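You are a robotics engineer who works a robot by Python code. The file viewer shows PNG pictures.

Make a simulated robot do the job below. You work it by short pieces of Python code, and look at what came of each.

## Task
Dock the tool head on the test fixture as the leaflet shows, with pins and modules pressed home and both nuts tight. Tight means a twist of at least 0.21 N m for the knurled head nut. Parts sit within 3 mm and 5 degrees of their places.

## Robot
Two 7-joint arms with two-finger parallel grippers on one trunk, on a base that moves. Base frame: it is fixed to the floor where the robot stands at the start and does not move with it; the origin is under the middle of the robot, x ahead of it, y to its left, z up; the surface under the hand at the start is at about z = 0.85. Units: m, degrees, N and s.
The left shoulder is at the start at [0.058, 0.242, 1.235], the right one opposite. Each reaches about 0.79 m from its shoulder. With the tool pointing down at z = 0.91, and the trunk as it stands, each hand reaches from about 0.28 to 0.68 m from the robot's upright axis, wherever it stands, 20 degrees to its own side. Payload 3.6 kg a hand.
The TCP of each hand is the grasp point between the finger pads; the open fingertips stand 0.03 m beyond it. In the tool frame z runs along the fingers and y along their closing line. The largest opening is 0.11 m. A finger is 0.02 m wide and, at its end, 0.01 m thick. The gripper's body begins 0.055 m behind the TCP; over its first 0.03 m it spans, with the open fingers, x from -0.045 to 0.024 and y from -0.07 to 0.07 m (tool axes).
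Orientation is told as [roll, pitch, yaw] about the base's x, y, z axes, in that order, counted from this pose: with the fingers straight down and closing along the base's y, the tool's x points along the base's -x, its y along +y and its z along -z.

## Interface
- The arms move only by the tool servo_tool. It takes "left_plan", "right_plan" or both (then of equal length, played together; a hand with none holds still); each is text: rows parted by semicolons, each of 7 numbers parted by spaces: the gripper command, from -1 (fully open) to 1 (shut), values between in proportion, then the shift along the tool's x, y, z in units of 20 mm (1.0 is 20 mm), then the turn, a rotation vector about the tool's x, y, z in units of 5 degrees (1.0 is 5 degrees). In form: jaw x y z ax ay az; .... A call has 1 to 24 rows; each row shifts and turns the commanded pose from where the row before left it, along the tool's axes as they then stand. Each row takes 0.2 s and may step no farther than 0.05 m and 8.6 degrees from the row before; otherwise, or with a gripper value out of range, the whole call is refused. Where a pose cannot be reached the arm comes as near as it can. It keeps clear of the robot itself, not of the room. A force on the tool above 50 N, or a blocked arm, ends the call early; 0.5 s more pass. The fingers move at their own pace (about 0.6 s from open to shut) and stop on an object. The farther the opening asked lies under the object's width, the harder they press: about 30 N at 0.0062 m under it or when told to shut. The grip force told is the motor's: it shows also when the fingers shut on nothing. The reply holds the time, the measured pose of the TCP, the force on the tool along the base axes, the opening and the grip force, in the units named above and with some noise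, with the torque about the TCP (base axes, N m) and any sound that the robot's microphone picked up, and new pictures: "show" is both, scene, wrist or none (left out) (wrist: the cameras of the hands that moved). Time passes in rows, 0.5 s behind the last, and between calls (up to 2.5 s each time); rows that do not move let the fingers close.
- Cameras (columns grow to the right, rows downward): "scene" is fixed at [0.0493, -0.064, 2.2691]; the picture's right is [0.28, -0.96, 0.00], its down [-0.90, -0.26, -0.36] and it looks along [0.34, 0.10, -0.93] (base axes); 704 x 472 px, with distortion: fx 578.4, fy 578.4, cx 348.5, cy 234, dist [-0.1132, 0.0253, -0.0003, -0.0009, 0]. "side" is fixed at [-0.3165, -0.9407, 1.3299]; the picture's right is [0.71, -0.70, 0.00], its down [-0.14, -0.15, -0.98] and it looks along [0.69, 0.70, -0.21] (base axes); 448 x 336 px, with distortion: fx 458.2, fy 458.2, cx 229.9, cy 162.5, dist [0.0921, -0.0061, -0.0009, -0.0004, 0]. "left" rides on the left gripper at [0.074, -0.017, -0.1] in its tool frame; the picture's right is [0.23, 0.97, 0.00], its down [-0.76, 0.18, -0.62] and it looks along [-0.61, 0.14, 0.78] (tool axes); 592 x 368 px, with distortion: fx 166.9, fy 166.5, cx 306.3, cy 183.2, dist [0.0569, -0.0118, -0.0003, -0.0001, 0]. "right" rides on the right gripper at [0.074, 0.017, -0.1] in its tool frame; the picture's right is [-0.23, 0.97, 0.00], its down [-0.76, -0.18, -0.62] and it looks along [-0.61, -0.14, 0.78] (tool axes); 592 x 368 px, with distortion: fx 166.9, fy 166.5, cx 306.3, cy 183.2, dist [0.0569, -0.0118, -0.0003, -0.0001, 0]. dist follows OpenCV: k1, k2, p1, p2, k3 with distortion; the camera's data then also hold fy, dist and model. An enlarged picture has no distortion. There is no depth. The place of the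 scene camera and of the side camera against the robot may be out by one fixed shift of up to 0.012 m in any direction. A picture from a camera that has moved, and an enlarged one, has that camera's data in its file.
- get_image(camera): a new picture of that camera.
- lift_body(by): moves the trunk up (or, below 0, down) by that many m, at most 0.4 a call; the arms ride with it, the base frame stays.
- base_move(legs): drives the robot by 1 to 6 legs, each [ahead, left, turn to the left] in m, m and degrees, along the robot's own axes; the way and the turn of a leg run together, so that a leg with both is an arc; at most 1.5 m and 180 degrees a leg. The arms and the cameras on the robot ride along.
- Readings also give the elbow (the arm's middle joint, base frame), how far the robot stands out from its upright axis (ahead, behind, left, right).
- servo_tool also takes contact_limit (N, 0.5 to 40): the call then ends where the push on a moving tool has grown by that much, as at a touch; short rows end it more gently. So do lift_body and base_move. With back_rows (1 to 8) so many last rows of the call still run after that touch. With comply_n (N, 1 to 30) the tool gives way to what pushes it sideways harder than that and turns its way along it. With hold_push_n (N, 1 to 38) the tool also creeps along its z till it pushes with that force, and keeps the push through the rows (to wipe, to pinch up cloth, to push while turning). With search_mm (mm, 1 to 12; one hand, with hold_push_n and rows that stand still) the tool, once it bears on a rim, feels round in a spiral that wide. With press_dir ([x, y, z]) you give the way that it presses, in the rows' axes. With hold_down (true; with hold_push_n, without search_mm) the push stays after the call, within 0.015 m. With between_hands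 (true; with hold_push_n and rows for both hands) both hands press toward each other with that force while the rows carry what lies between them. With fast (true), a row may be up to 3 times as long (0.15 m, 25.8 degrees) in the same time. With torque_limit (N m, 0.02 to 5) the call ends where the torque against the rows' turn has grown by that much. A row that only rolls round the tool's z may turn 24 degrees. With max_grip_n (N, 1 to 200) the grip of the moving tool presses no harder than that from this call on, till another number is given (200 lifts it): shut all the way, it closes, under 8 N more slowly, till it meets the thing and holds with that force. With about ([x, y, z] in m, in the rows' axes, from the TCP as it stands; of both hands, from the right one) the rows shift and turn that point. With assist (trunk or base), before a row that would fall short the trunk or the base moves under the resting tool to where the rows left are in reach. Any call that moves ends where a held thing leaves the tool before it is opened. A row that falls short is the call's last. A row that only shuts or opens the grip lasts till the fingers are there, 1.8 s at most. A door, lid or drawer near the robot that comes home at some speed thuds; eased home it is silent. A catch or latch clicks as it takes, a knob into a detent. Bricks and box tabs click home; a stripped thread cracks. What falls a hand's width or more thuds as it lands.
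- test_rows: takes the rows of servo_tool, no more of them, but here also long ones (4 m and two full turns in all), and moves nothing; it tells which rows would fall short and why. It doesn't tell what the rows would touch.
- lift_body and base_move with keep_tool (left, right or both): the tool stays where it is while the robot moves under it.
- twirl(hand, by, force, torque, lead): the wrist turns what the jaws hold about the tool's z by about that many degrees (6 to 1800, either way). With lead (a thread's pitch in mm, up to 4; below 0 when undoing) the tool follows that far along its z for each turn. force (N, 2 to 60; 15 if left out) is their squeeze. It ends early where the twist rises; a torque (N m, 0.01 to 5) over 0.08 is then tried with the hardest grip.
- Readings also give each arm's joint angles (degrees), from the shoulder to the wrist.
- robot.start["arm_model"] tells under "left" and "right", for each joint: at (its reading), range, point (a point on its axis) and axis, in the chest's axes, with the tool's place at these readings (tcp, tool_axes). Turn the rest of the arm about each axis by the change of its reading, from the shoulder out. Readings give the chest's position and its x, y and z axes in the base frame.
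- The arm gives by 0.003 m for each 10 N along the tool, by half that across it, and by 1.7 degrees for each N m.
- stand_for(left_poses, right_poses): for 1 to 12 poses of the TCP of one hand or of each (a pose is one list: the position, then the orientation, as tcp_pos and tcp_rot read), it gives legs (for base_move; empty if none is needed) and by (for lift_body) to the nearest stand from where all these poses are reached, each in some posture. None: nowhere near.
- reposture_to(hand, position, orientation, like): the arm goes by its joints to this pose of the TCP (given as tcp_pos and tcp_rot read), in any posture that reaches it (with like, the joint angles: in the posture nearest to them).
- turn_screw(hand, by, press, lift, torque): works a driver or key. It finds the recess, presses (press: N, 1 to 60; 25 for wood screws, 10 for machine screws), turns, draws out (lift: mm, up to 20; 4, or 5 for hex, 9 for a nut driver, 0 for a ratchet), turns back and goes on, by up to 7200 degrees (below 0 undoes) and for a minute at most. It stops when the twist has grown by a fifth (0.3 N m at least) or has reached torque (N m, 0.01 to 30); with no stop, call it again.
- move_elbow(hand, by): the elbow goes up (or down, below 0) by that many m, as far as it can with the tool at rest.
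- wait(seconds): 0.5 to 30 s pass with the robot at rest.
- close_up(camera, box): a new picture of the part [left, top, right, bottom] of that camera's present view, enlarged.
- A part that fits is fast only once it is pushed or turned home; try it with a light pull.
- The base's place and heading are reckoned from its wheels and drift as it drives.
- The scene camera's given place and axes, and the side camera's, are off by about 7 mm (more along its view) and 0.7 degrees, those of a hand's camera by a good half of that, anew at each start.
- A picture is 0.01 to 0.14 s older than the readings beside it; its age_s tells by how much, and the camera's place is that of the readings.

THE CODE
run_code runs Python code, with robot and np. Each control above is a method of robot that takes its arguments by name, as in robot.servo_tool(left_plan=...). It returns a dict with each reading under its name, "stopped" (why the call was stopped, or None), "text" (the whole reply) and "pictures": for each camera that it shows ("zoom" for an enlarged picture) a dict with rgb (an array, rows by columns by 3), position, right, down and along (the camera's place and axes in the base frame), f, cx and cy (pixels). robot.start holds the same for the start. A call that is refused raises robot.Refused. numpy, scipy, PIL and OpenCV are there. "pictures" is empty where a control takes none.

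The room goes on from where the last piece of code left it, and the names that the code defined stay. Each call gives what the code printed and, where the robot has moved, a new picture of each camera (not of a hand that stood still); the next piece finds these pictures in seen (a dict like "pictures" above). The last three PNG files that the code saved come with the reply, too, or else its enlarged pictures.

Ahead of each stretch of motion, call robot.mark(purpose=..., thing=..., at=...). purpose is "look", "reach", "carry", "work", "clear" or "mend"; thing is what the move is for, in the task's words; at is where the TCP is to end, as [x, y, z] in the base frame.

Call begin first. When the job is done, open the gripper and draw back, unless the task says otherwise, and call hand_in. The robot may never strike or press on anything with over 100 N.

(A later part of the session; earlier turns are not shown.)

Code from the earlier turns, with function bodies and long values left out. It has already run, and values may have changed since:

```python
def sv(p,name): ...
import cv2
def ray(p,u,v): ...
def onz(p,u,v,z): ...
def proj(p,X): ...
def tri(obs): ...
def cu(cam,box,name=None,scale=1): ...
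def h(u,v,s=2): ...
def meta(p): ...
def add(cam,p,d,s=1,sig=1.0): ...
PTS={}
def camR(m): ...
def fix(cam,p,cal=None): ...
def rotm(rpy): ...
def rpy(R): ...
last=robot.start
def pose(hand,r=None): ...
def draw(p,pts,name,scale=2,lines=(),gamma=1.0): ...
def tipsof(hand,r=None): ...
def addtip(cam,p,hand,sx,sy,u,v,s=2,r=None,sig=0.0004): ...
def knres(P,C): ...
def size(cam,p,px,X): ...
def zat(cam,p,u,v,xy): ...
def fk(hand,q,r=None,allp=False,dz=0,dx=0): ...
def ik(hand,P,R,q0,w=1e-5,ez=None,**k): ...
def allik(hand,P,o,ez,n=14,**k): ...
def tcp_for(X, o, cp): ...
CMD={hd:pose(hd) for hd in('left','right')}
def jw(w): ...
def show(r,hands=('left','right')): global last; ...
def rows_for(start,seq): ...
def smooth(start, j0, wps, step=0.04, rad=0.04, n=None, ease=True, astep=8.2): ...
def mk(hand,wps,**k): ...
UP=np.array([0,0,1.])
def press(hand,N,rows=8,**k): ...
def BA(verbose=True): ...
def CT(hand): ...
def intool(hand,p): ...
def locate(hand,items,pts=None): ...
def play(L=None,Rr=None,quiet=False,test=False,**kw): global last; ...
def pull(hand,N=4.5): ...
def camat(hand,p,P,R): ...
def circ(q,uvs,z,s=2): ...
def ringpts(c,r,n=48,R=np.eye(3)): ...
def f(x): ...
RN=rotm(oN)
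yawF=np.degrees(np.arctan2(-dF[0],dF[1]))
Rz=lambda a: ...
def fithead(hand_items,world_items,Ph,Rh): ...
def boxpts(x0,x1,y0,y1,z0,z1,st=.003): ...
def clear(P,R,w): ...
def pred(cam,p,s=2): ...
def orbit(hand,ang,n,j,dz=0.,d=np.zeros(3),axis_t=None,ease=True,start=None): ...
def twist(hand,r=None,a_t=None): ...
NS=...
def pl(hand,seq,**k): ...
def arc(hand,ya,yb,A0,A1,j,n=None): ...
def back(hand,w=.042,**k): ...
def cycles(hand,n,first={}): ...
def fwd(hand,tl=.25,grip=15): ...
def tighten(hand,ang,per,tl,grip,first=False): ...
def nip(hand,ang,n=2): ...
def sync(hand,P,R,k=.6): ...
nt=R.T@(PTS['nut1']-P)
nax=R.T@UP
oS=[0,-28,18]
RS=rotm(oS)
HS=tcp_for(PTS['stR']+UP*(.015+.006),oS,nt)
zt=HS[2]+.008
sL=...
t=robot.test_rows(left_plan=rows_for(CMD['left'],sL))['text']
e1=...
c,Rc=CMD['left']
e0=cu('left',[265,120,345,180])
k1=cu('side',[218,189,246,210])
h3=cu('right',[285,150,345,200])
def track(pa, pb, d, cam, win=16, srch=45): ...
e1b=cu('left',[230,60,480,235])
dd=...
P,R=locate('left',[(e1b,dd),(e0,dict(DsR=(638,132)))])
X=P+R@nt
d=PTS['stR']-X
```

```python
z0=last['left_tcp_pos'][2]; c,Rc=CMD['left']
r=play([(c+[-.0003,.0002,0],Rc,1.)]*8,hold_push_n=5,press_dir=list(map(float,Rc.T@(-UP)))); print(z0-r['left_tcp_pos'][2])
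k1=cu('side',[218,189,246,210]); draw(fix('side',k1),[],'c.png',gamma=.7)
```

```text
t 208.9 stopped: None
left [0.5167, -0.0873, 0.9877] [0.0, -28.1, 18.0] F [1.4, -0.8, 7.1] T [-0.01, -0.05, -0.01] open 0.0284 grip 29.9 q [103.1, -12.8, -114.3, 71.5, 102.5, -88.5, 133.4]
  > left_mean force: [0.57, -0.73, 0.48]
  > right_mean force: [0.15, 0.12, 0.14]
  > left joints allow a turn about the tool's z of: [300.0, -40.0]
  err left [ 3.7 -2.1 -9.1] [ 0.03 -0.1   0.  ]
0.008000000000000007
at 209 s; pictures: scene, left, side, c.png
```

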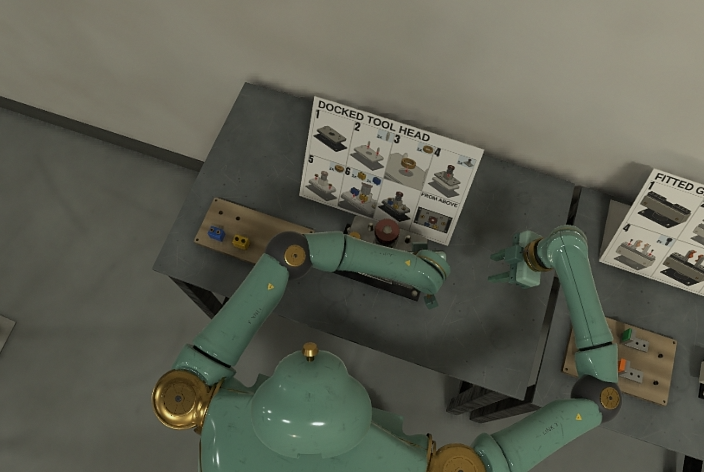

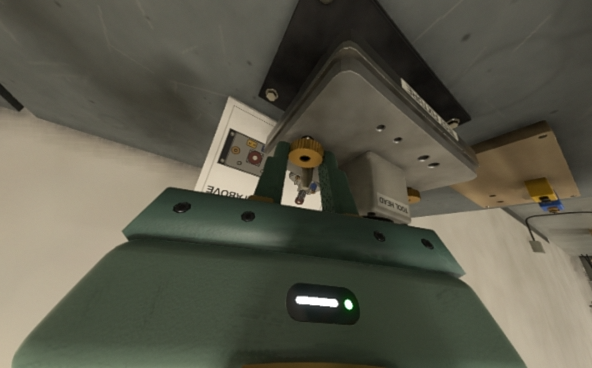

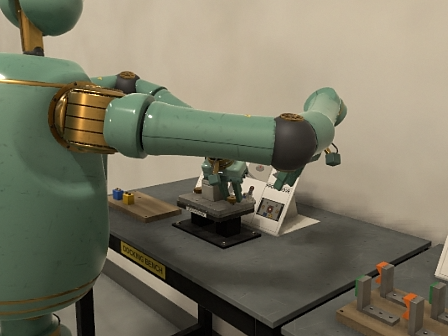

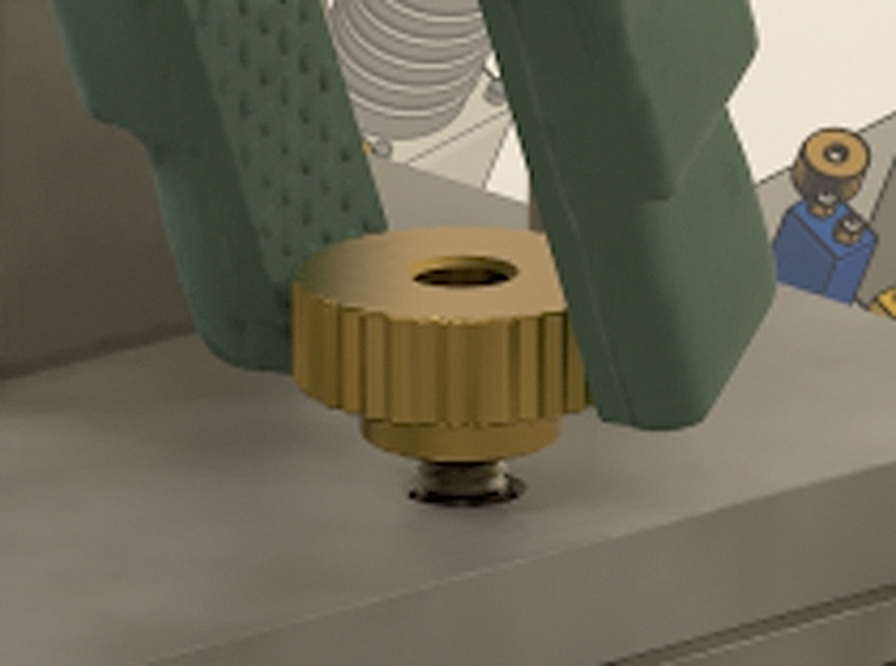

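```python
c,Rc=CMD['left']
robot.mark(purpose='clear',thing='second nut',at=list(map(float,c+[-.06,0,.035])))
play([(c+UP*.003,Rc,jw(.042))]*2,quiet=True); show(last,['left'])
CMD['left']=(pose('left')[0],Rc); c=CMD['left'][0]
dm=PTS['yA']-PTS['yB']; dt=PTS['tFL']-PTS['tFR']; db=PTS['bA']-PTS['bB']; yawT=np.degrees(np.arctan2(-dt[0],dt[1])); print(yawT,np.degrees(np.arctan2(-dm[0],dm[1])),np.degrees(np.arctan2(-db[0],db[1])))
oM=[0,-28,yawT]; RM=rotm(oM); cpM=np.array([0,0,.024])
YC=(PTS['yA']+PTS['yB'])/2; GM=tcp_for([*YC[:2],.884],oM,cpM)
YD=(PTS['DyA']+PTS['DyB'])/2; print('module clearance',clear(tcp_for(YD+UP*.019,[0,-28,yawF],cpM),rotm([0,-28,yawF]),.044))
zt=c[2]+.035
sL=mk('left',[(c+[-.012,-.004,.03],Rc,jw(.042)),(np.array([.45,-.09,zt]),rotm([0,-28,14]),jw(.042)),(np.array([.44,.04,zt]),rotm([0,-28,4]),jw(.046)),(np.array([GM[0],GM[1]-.07,zt-.015]),RM,jw(.046)),(GM+UP*.04,RM,jw(.046))],step=.04,rad=[.012,.04,.06,.05])
aR=np.array([.0006,0,.0226]); o=[0,-28,131.4]; NR=np.r_[PTS['stR'][:2],PTS['DsR'][2]+.0053+.014]
TR=tcp_for(NR,o,aR)
sR=[(*CMD['right'],jw(.042))]*8+mk('right',[(TR+[0,-.04,.05],rotm([0,-28,128]),jw(.042)),(TR+UP*.02,rotm(o),jw(.042))],step=.04,rad=.03)
print(len(sL),len(sR),np.array([clear(s[0],s[1],.042) for s in sL]).min(0),np.array([clear(s[0],s[1],.042) for s in sR]).min(0))
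n=max(len(sL),len(sR)); sL+=[sL[-1]]*(n-len(sL)); sR=[sR[0]]*(n-len(sR))+sR
t=robot.test_rows(left_plan=rows_for(CMD['left'],sL),right_plan=rows_for(CMD['right'],sR))['text']; print(t)
robot.mark(purpose='reach',thing='second nut',at=list(map(float,TR)))
if 'every row' in t:
    r=play(sL,sR)
    h3=cu('right',[200,70,400,205]); draw(fix('right',h3),[NR],'b.png',gamma=.8); pred('right',h3)
    k1=cu('side',[218,189,246,210]); draw(fix('side',k1),[NR],'c.png',gamma=.7)
```

```text
t 209.6 stopped: None
left [0.5165, -0.087, 0.9875] [0.0, -28.1, 18.0] F [-0.5, -0.6, -0.3] T [0.0, -0.03, -0.03] open 0.0426 grip 0.1 q [103.1, -12.8, -114.3, 71.7, 102.5, -88.5, 133.5]
  > left joints allow a turn about the tool's z of: [300.0, -40.0]
-3.386105148194895 -3.2017672041115817 -3.408467774247488
module clearance [ 18.4 116.6   9.2  71.3   8.4]
16 15 [ 18.8 108.4  14.6  35.6 -32. ] [31.1 81.9 17.8 12.2 27.8]
every row is in reach
t 213.4 stopped: None
left [0.4559, 0.3515, 0.9464] [0.0, -27.9, -3.0] F [-1.2, 0.5, -0.2] T [-0.01, -0.03, 0.03] open 0.0463 grip 0.1 q [104.9, 73.7, -123.8, 120.7, 67.9, -58.0, 75.3]
right [0.5329, -0.0934, 1.0039] [0.0, -28.6, 131.5] F [0.4, 0.3, 0.4] T [0.0, -0.01, 0.0] open 0.0418 grip 0.1 q [82.0, 20.3, -74.4, 62.2, 139.7, -114.4, -52.5]
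  > left joints allow a turn about the tool's z of: [250.0, -100.0]
  > right joints allow a turn about the tool's z of: [240.0, -150.0]
  err left [-1.2  0.1  1.2] [0.01 0.1  0.39]
  err right [ 1.2 -1.4 -1.1] [0.45 0.4  0.1 ]
469 {'boNL': (460.6, 492.8), 'boNR': (863.4, 8.2), 'nut1': (234.1, 727.4), 'nut2': (272.3, 699.0), 'stL': (339.0, 695.4), 'stR': (621.1, 396.2), 'tFR': (227.4, 576.8), 'tNR': (490.0, 615.9), 'DbA': (545.3, 625.0), 'DbB': (576.0, 600.4), 'DyA': (658.1, 534.1), 'DyB': (713.0, 489.6), 'pL': (195.9, 690.2), 'pR': (316.5, 490.9), 'DsL': (339.6, 652.0), 'DsR': (613.0, 332.0)}
at 213 s; pictures: scene, right, left, side, b.png, c.png
```

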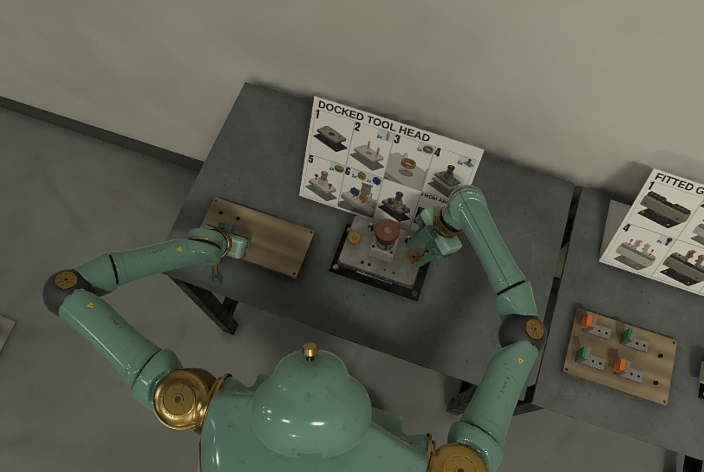

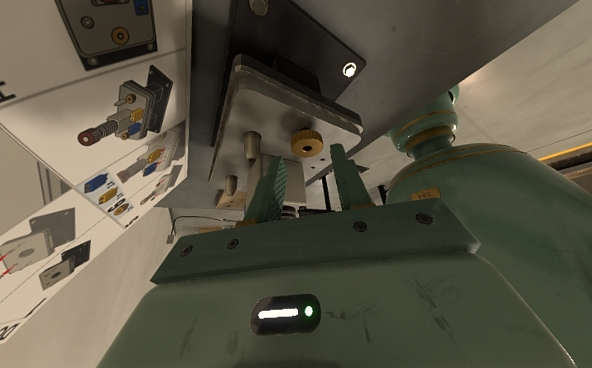

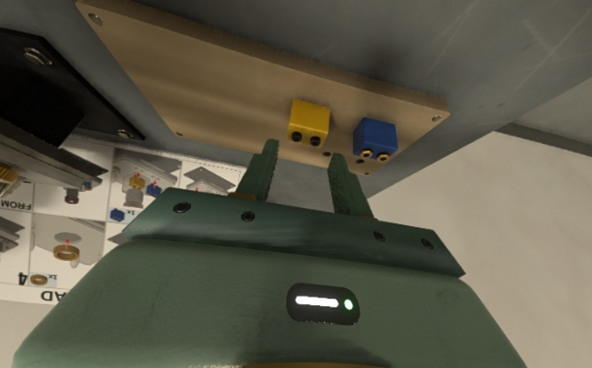

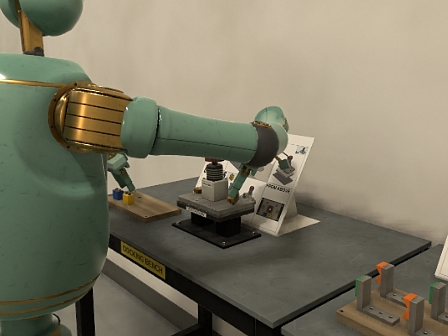

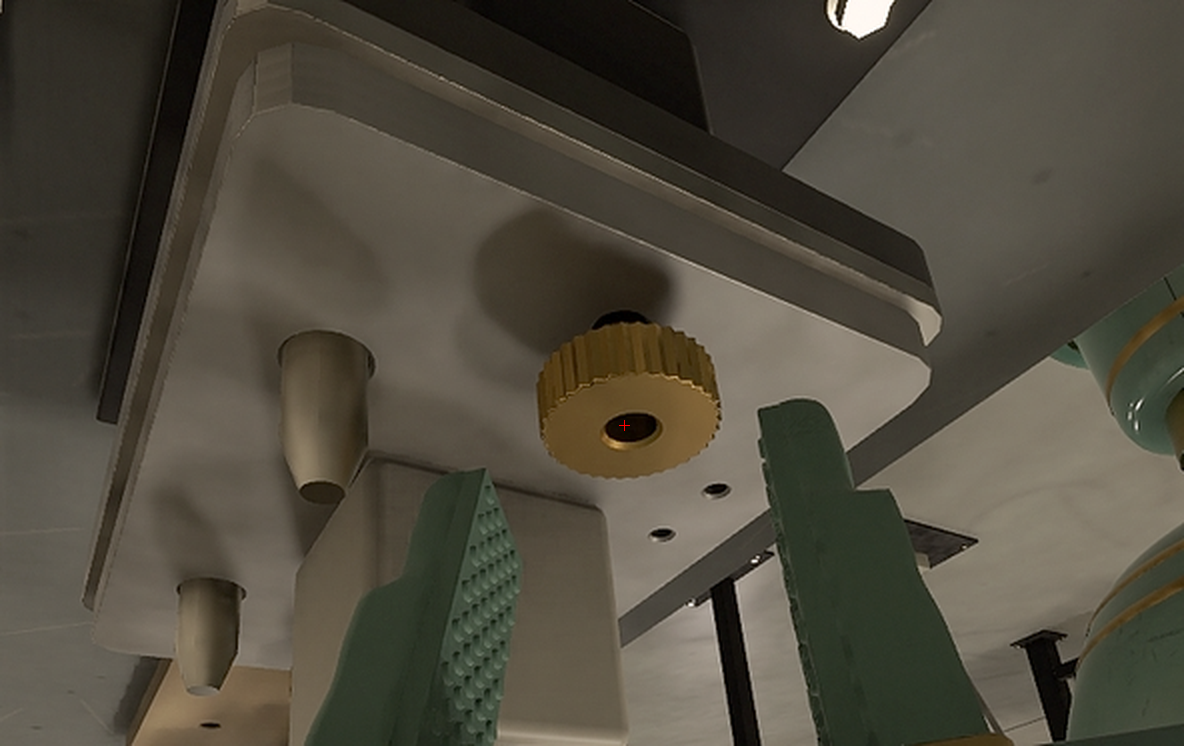

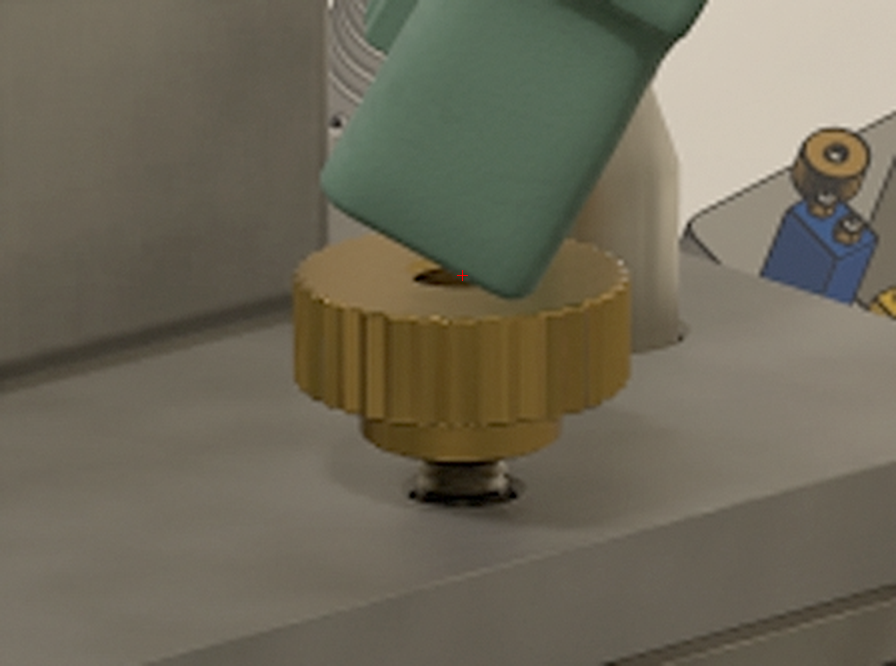

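```python
PTS['NR']=NR+UP*.0002
P,R=locate('right',[(h3,dict(NR=(631.5,430),pR=(322,492),DyA=(662,535),DyB=(717,490.5),pL=(202.5,690)))]); del PTS['NR']
off=pose('right')[0]-P
sync('right',P,R,.8); c=CMD['right'][0]; Ro=rotm([0,-28,131.4]); TR=tcp_for(NR+UP*.0004,[0,-28,131.4],aR)
r=play(Rr=[(np.r_[TR[:2],c[2]+(TR[2]-c[2])*t],Ro,jw(.042)) for t in(.25,.65,.92,1)])
P,R=pose('right')
NS['right']=dict(y0=131.4,y1=11.4,ref=NR+UP*.0004+off,b0=-off,b1=-off,a=aR,total=0.); S=NS['right']; S['e']=P+R@aR-S['ref']; print(S['e']*1000,off*1000)
h0=cu('right',[260,120,360,185]); draw(intool('right',h0),[aR],'a.png',gamma=.7)
robot.mark(purpose='work',thing='second nut',at=list(map(float,tcp_for(NR-UP*.005,[0,-28,11.4],aR))))
if np.linalg.norm(S['e'])<.003:
    r=fwd('right',.2,22)
    h0=cu('right',[260,120,360,185]); draw(intool('right',h0),[aR],'b.png',gamma=.7)
    k1=cu('side',[218,189,246,210]); draw(fix('side',k1),[NR],'c.png',gamma=.7)
```

```text
located [ 0.5349 -0.0942  1.0026] [ -0.09 -28.63 131.5 ] vs reading [ 2.  -0.8 -1.3] vs cmd [ 3.1 -2.2 -2.4] res [-0.8 -1.   0.9  0.4  0.2  0.   0.2  0.3 -0.8  0.3]
t 214.4 stopped: None
right [0.5325, -0.092, 0.9879] [0.3, -28.2, 131.3] F [0.4, 0.0, -0.3] T [0.0, -0.04, 0.0] open 0.0418 grip 0.1 q [80.3, 19.8, -74.4, 61.9, 137.3, -112.9, -53.7]
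  > right joints allow a turn about the tool's z of: [250.0, -150.0]
  err right [ 0.8 -0.   2.5] [-0.02  0.33  0.04]
[ 2.6033 -0.7999  1.2573] [-1.9721  0.7573  1.2783]
fwd  t 218.7 None tot 120.0 axis [ 0.5256 -0.0855  0.9677] yaw 11.6 F [ 1.7 -5.8 -0.9] twist -0.059 open 0.0283 17.9 []
at 219 s; pictures: scene, right, side, a.png, b.png, c.png
```

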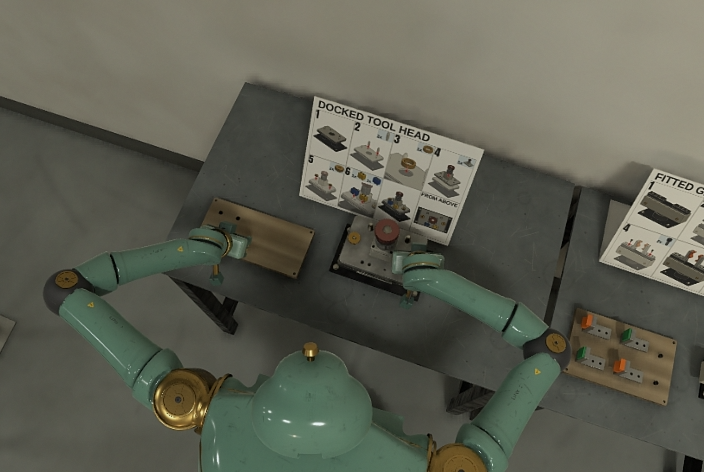

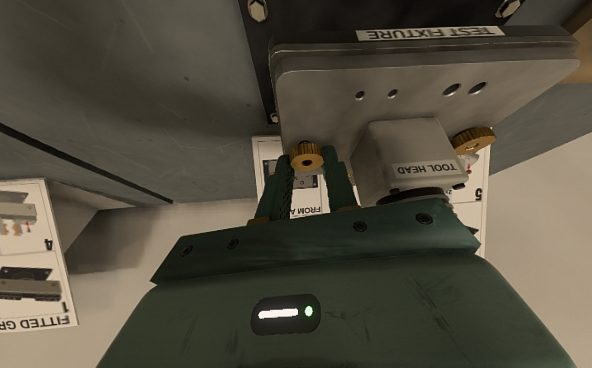

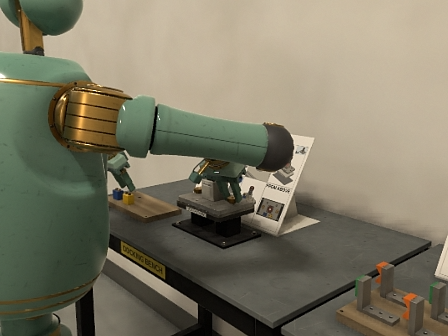

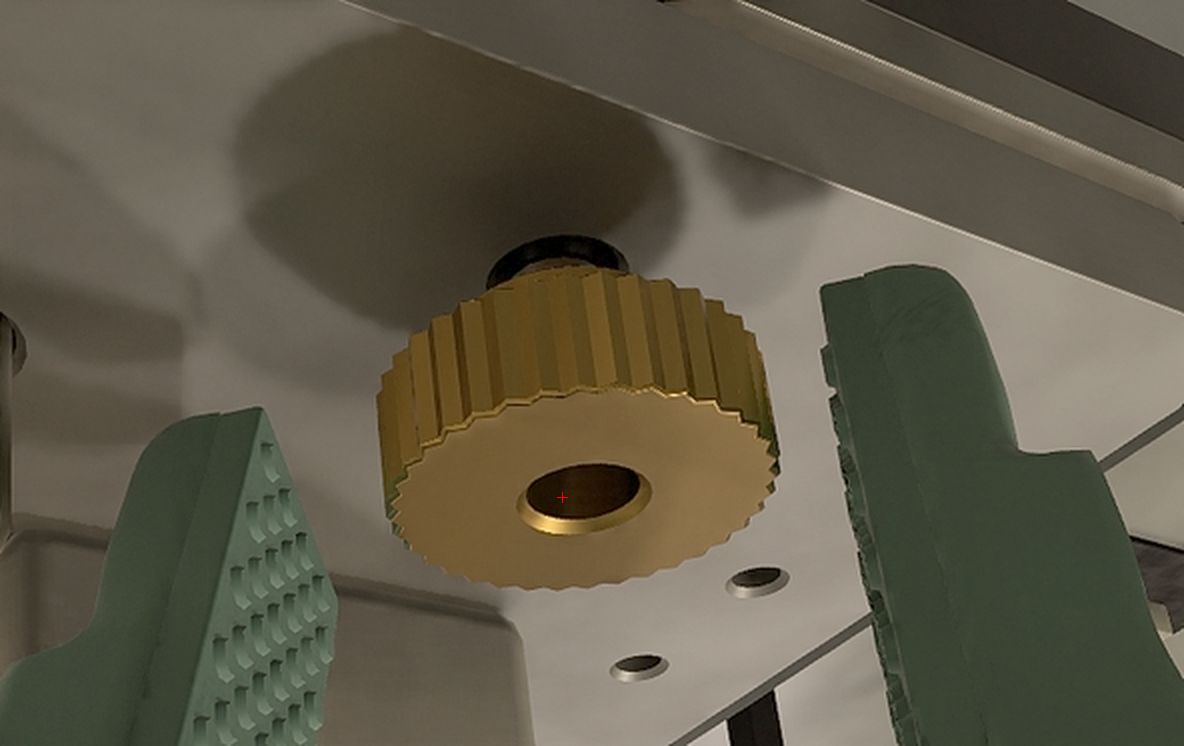

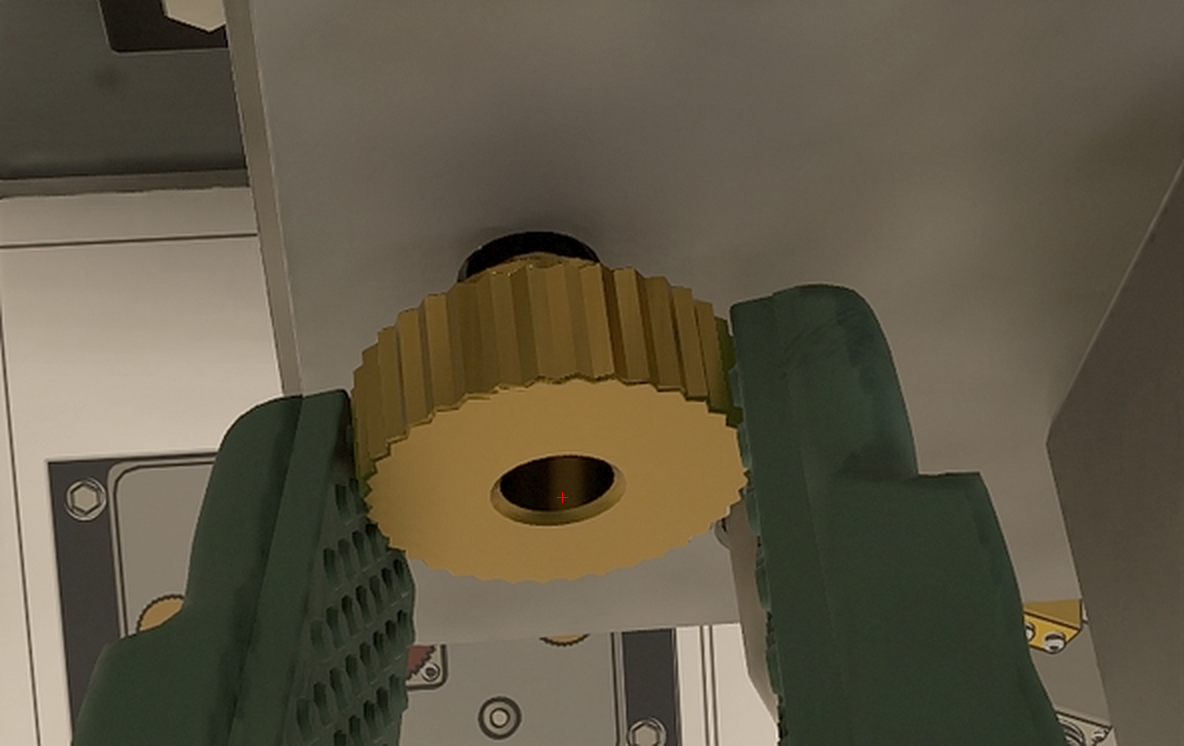

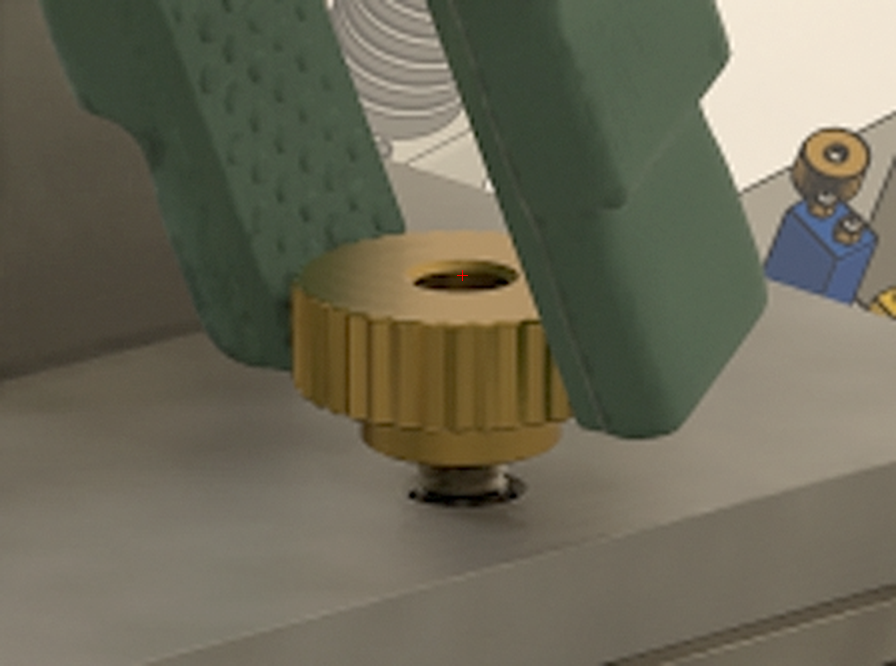

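```python
S=NS['right']; sh=np.array([.0008,-.0012,.0006]); S['ref']=S['ref']+sh; S['b0']=S['b0']-sh-[.0004,.0008,0]; S['b1']=S['b1']-sh+[0,-.0007,0]
def cycles(hand,n,first={},tl=.2,grip=22):
    for i in range(n):
        r=back(hand,**(first if i==0 else {}))
        if r['stopped'] or np.linalg.norm(NS[hand]['e'])>.004 or np.linalg.norm(r[hand+'_contact_force'])>3: break
        r=fwd(hand,tl,grip)
        if r['stopped'] or np.linalg.norm(r[hand+'_contact_force'])>12 or twist(hand,r,NS[hand]['a'])>.13: break
cycles('right',5)
k1=cu('side',[218,189,246,210]); draw(fix('side',k1),[],'c.png',gamma=.7,lines=[ringpts(PTS['DsR'],.009)[22:40]])
```

```text
back t 222.5 None e [-0.5  1.2  1. ] F [-0.8, 0.0, -0.3] open 0.0425 elbow [0.3551, -0.3207, 1.1591] []
fwd  t 226.9 None tot 240.0 axis [ 0.5258 -0.0852  0.9666] yaw 11.9 F [ 0.6 -1.3 -0.6] twist 0.004 open 0.0285 17.3 []
back t 230.9 None e [0.1 1.5 2.1] F [-0.9, -0.7, -1.2] open 0.0421 elbow [0.3546, -0.3258, 1.1601] []
fwd  t 235.1 None tot 360.0 axis [ 0.5269 -0.0843  0.9671] yaw 11.9 F [3.4 1.  0.1] twist 0.046 open 0.0283 17.9 []
back t 239.8 None e [0.9 0.8 0.3] F [-0.2, -0.3, 0.3] open 0.0421 elbow [0.3503, -0.3226, 1.1612] []
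fwd  t 244.1 None tot 480.0 axis [ 0.5243 -0.0847  0.9664] yaw 11.6 F [-2.5 -1.2  0.2] twist 0.007 open 0.0283 17.6 []
back t 248.2 None e [-0.1 -0.   0.5] F [0.9, -0.4, 0.1] open 0.0427 elbow [0.352, -0.3234, 1.1634] []
fwd  t 252.3 None tot 600.0 axis [ 0.5248 -0.0855  0.9661] yaw 11.9 F [-1.4 -0.2 -0.2] twist 0.029 open 0.0289 18.2 []
back t 256.3 None e [-0.9  0.4 -1.1] F [0.0, 0.6, -0.6] open 0.0416 elbow [0.352, -0.3249, 1.1659] []
fwd  t 260.5 None tot 720.0 axis [ 0.5246 -0.0843  0.9633] yaw 11.7 F [-4.6 -1.7 -0.3] twist 0.048 open 0.0283 17.4 []
at 261 s; pictures: scene, side, c.png
```

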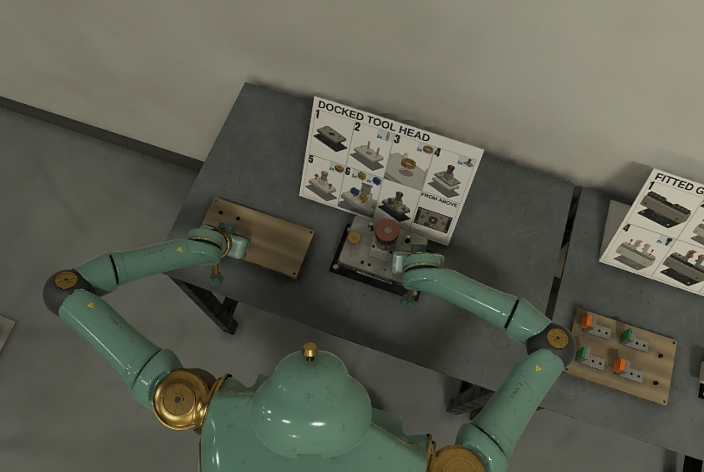

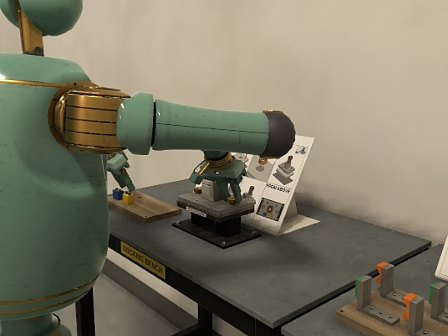

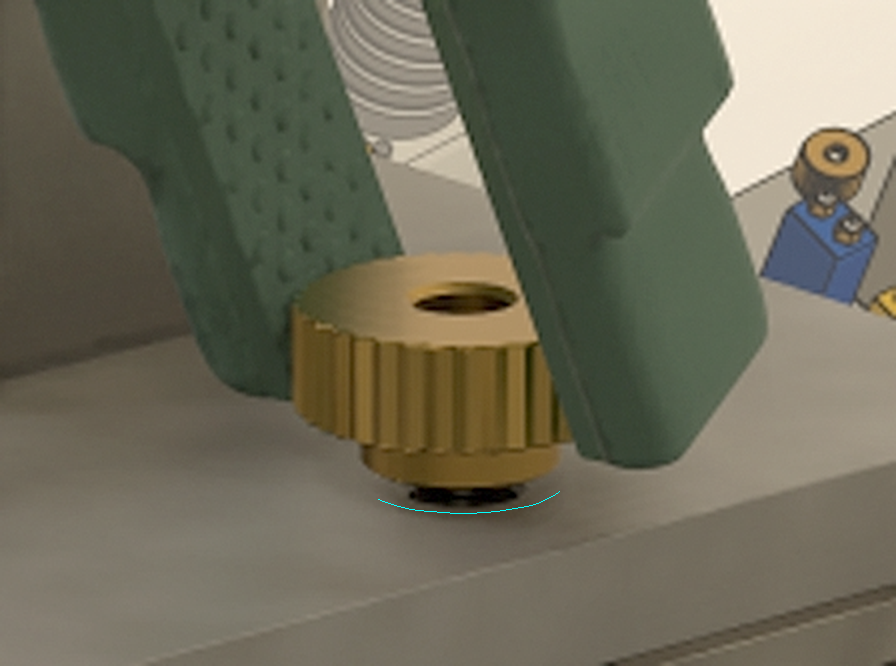

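```python
cycles('right',5)
k1=cu('side',[218,189,246,210]); draw(fix('side',k1),[],'c.png',gamma=.7,lines=[ringpts(PTS['DsR'],.009)[22:40]])
```

```text
back t 265.4 None e [ 0.5 -2.  -0.7] F [-0.4, 0.0, 0.3] open 0.0423 elbow [0.3528, -0.3277, 1.1679] []
fwd  t 269.4 None tot 840.0 axis [ 0.524  -0.0845  0.9646] yaw 11.7 F [-2.2 -2.  -0.3] twist 0.035 open 0.0285 17.6 []
back t 273.5 None e [0.6 1.2 0.2] F [0.1, -0.6, -0.2] open 0.0422 elbow [0.3524, -0.326, 1.1696] []
fwd  t 277.5 None tot 960.0 axis [ 0.5257 -0.0839  0.964 ] yaw 11.7 F [-2.9 -2.9  0.4] twist 0.053 open 0.0287 19.2 []
back t 281.2 None e [ 0.9  0.3 -1.1] F [0.0, -0.1, 0.0] open 0.0424 elbow [0.3538, -0.3243, 1.1751] []
fwd  t 285.4 None tot 1080.0 axis [ 0.5249 -0.0845  0.9615] yaw 11.6 F [-4.   1.8  0.8] twist 0.044 open 0.0284 17.7 []
back t 290.3 None e [ 1.7 -0.1 -1.3] F [-0.1, -0.2, -0.6] open 0.0425 elbow [0.3553, -0.3263, 1.1787] []
fwd  t 294.5 None tot 1200.0 axis [ 0.524  -0.0853  0.9622] yaw 11.5 F [-2.9 -2.  -0.1] twist 0.024 open 0.0286 19.2 []
back t 298.5 None e [ 0.5  0.1 -0.3] F [-0.4, 0.7, 0.3] open 0.0425 elbow [0.3573, -0.3239, 1.176] []
fwd  t 302.7 None tot 1320.0 axis [ 0.5251 -0.0853  0.9618] yaw 11.6 F [-2.9  3.   0. ] twist 0.015 open 0.0286 17.9 []
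at 303 s; pictures: scene, side, c.png
```

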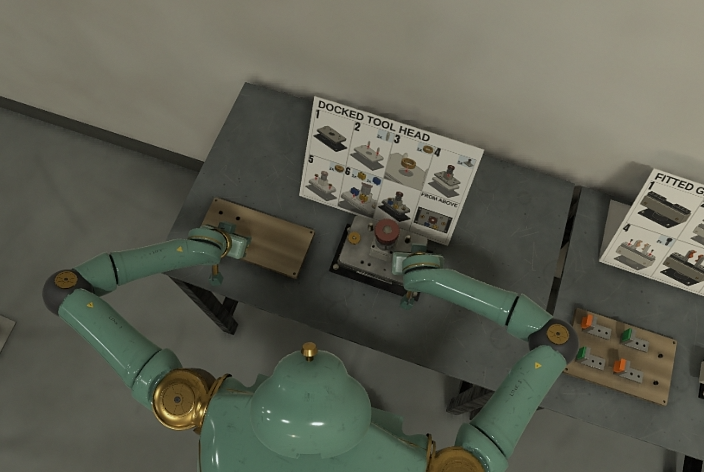

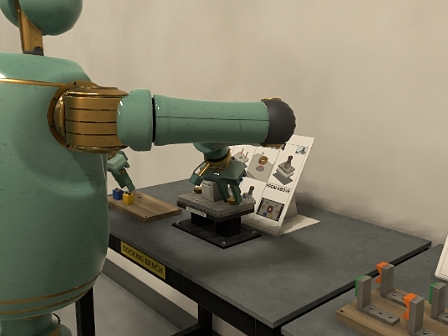

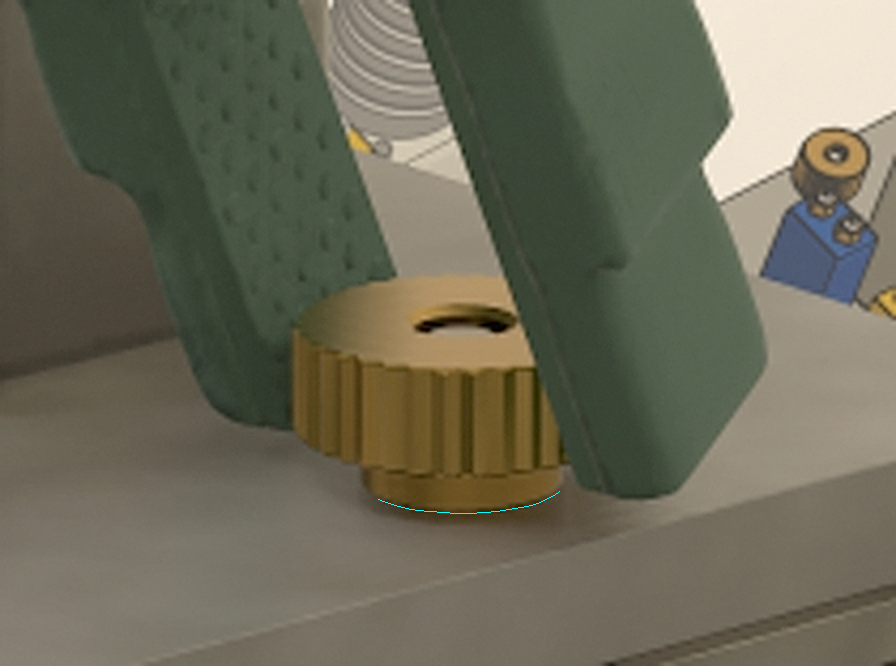

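```python
S=NS['right']; S['ref']=S['ref']+UP*.0004
r=back('right')
if not r['stopped'] and np.linalg.norm(S['e'])<.004:
    r=tighten('right',121,5.5,.25,26,True)
k1=cu('side',[218,189,246,210]); draw(fix('side',k1),[],'c.png',gamma=.7,lines=[ringpts(PTS['DsR'],.009)[22:40]])
h0=cu('right',[260,120,360,185]); draw(intool('right',h0),[],'b.png',gamma=.7)
```

```text
back t 306.8 None e [ 0.5 -0.   1.2] F [-0.6, -0.4, 0.6] open 0.0417 elbow [0.3561, -0.3309, 1.1805] []
t 312.2 stopped: None
right [0.5136, -0.0882, 0.9829] [0.2, -27.9, 10.7] F [-4.2, 1.9, -0.4] T [-0.11, 0.09, 0.03] open 0.0284 grip 24.0 q [96.5, 29.7, -105.3, 108.0, 79.7, -79.0, 99.9]
  > right joints allow a turn about the tool's z of: [70.0, -280.0]
twist 0.003
at 312 s; pictures: scene, side, c.png, b.png
```

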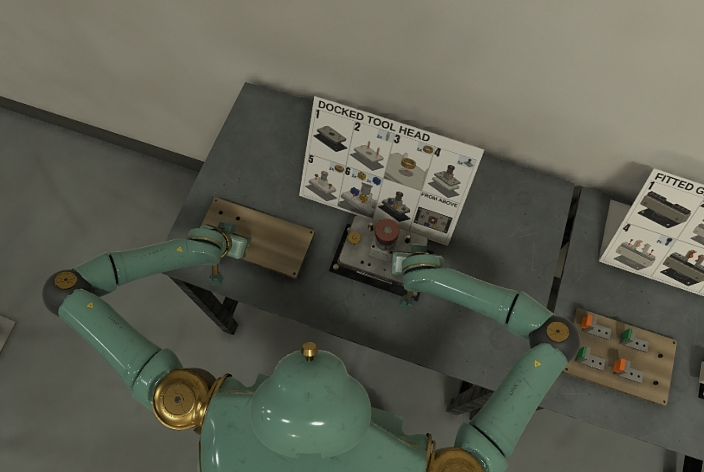

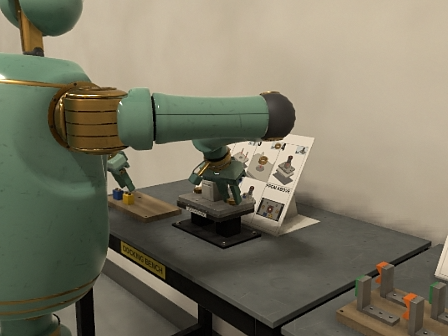

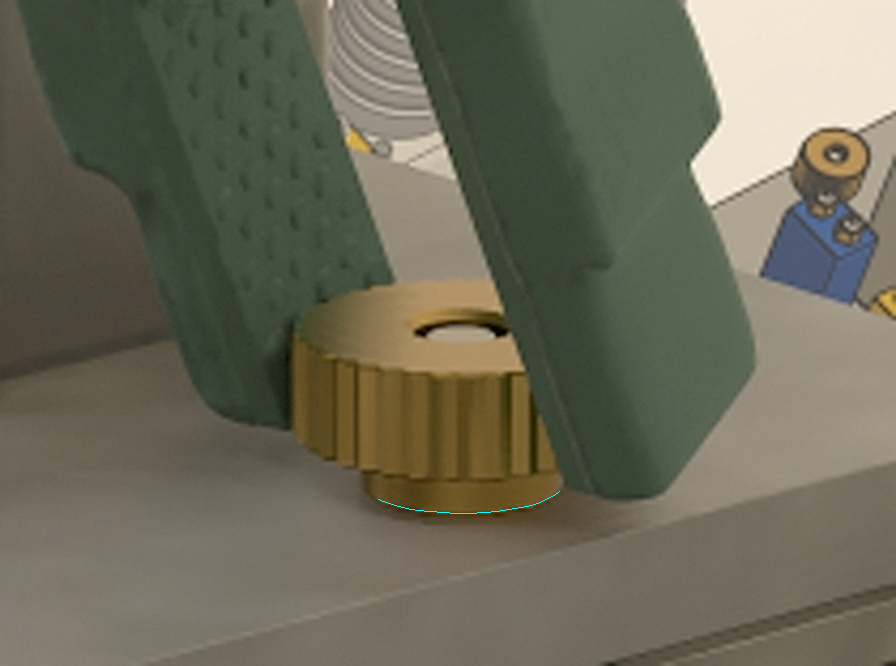

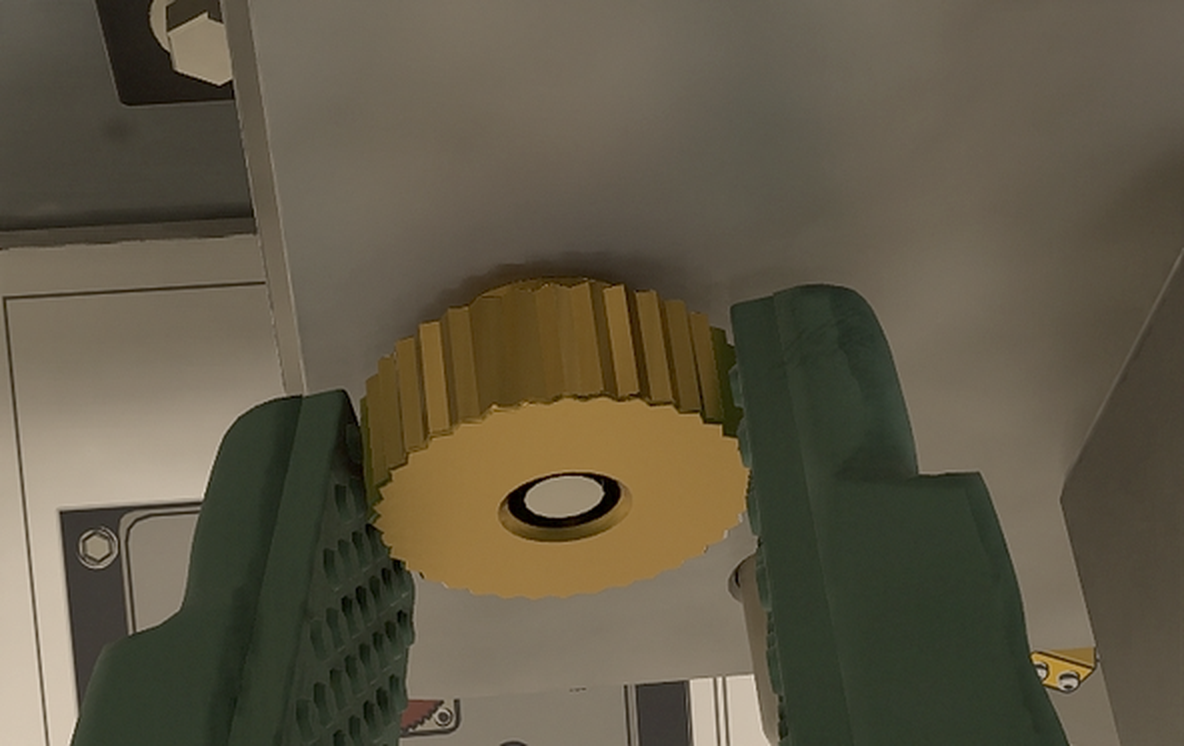

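```python
S['b1']=S['b1']+[-.0007,.0003,0]
r=back('right')
if not r['stopped'] and np.linalg.norm(S['e'])<.004:
    r=tighten('right',103.5,4.5,.25,26,True)
k1=cu('side',[218,189,246,210]); draw(fix('side',k1),[],'c.png',gamma=.7)
h0=cu('right',[260,120,360,185]); draw(intool('right',h0),[],'b.png',gamma=.7)
```

```text
back t 316.9 None e [ 1.2 -0.8  0.2] F [-0.1, 0.1, 0.8] open 0.0423 elbow [0.3565, -0.3262, 1.1849] []
t 319.7 stopped: stopped in row 7 (right hand): the torque grew by the amount asked; the commanded pose is now the measured one
right [0.5274, -0.0941, 0.9822] [0.0, -27.8, 109.6] F [1.9, -0.4, 0.1] T [-0.05, 0.17, 0.02] open 0.0287 grip 23.4 q [86.6, 29.3, -89.2, 76.4, 133.4, -85.8, -42.7]
  > right joints allow a turn about the tool's z of: [240.0, -140.0]
  > stopped in row 7 (right hand): the torque grew by the amount asked; the commanded pose is now the measured one
twist 0.037
at 320 s; pictures: scene, right, side, c.png, b.png
```

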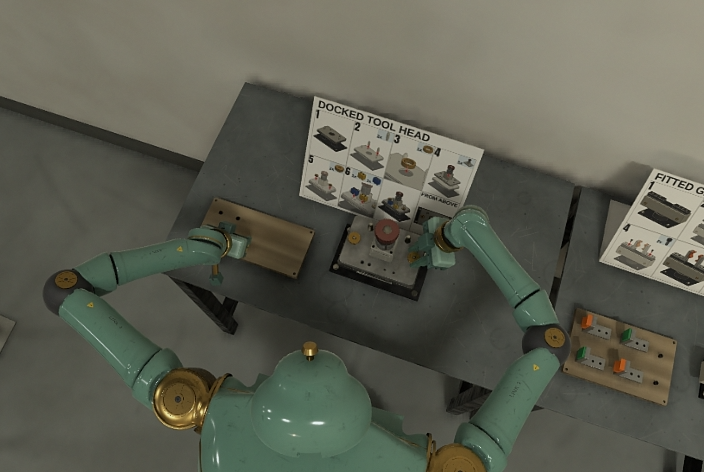

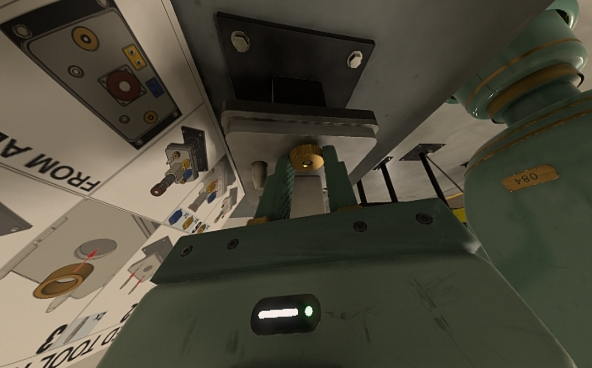

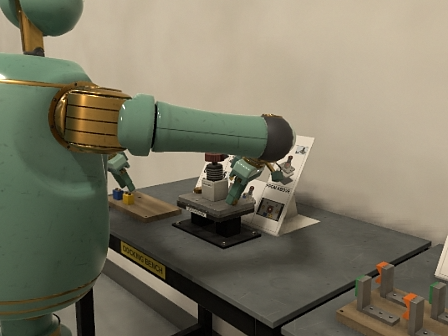

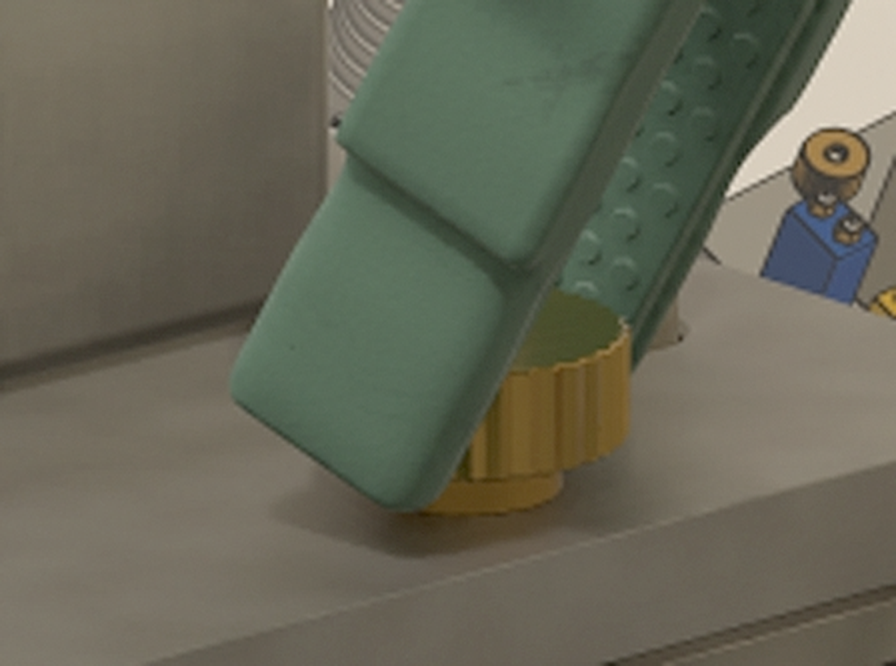

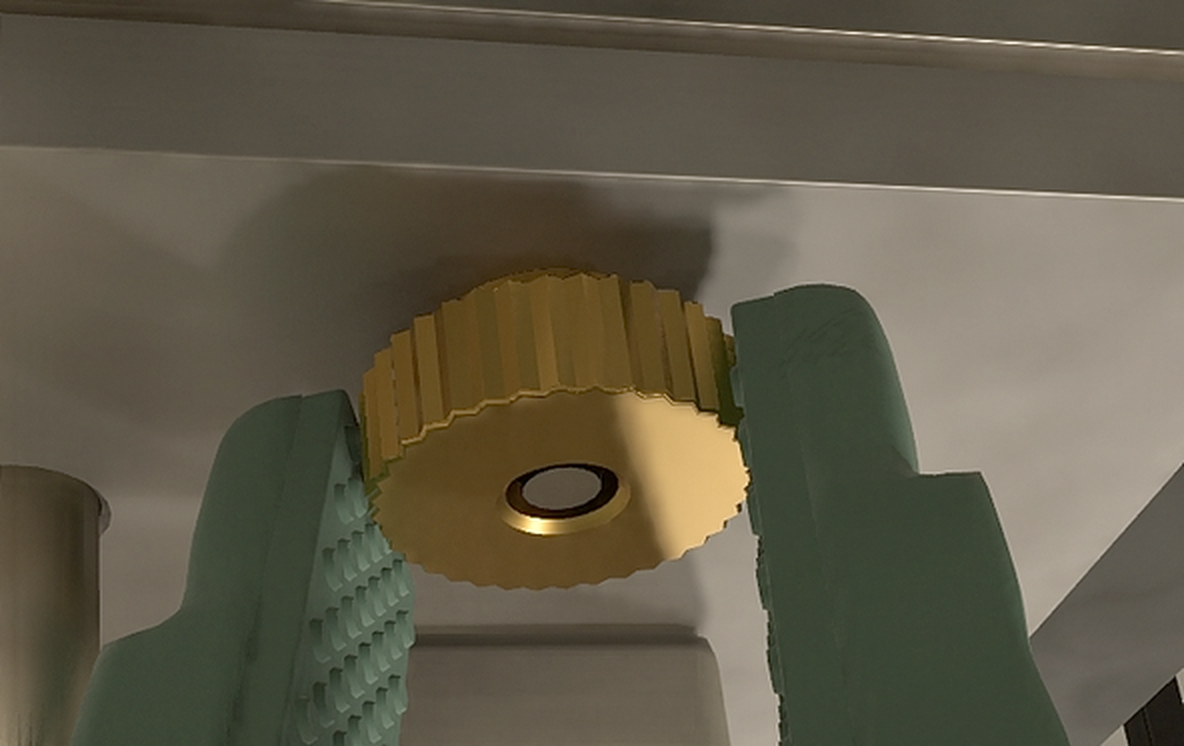

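```python
CMD['right']=pose('right')
r=nip('right',1.5)
h0=cu('right',[260,120,360,185]); draw(intool('right',h0),[],'b.png',gamma=.7)
```

```text
t 320.4 stopped: None
right [0.5273, -0.0941, 0.9823] [0.1, -27.7, 109.1] F [3.5, 0.6, -0.3] T [0.02, 0.0, 0.33] open 0.0283 grip 30.0 q [86.7, 29.5, -89.3, 76.8, 133.0, -85.4, -42.2]
  > right joints allow a turn about the tool's z of: [240.0, -150.0]
twist 0.365
at 320 s; pictures: scene, side, b.png
```

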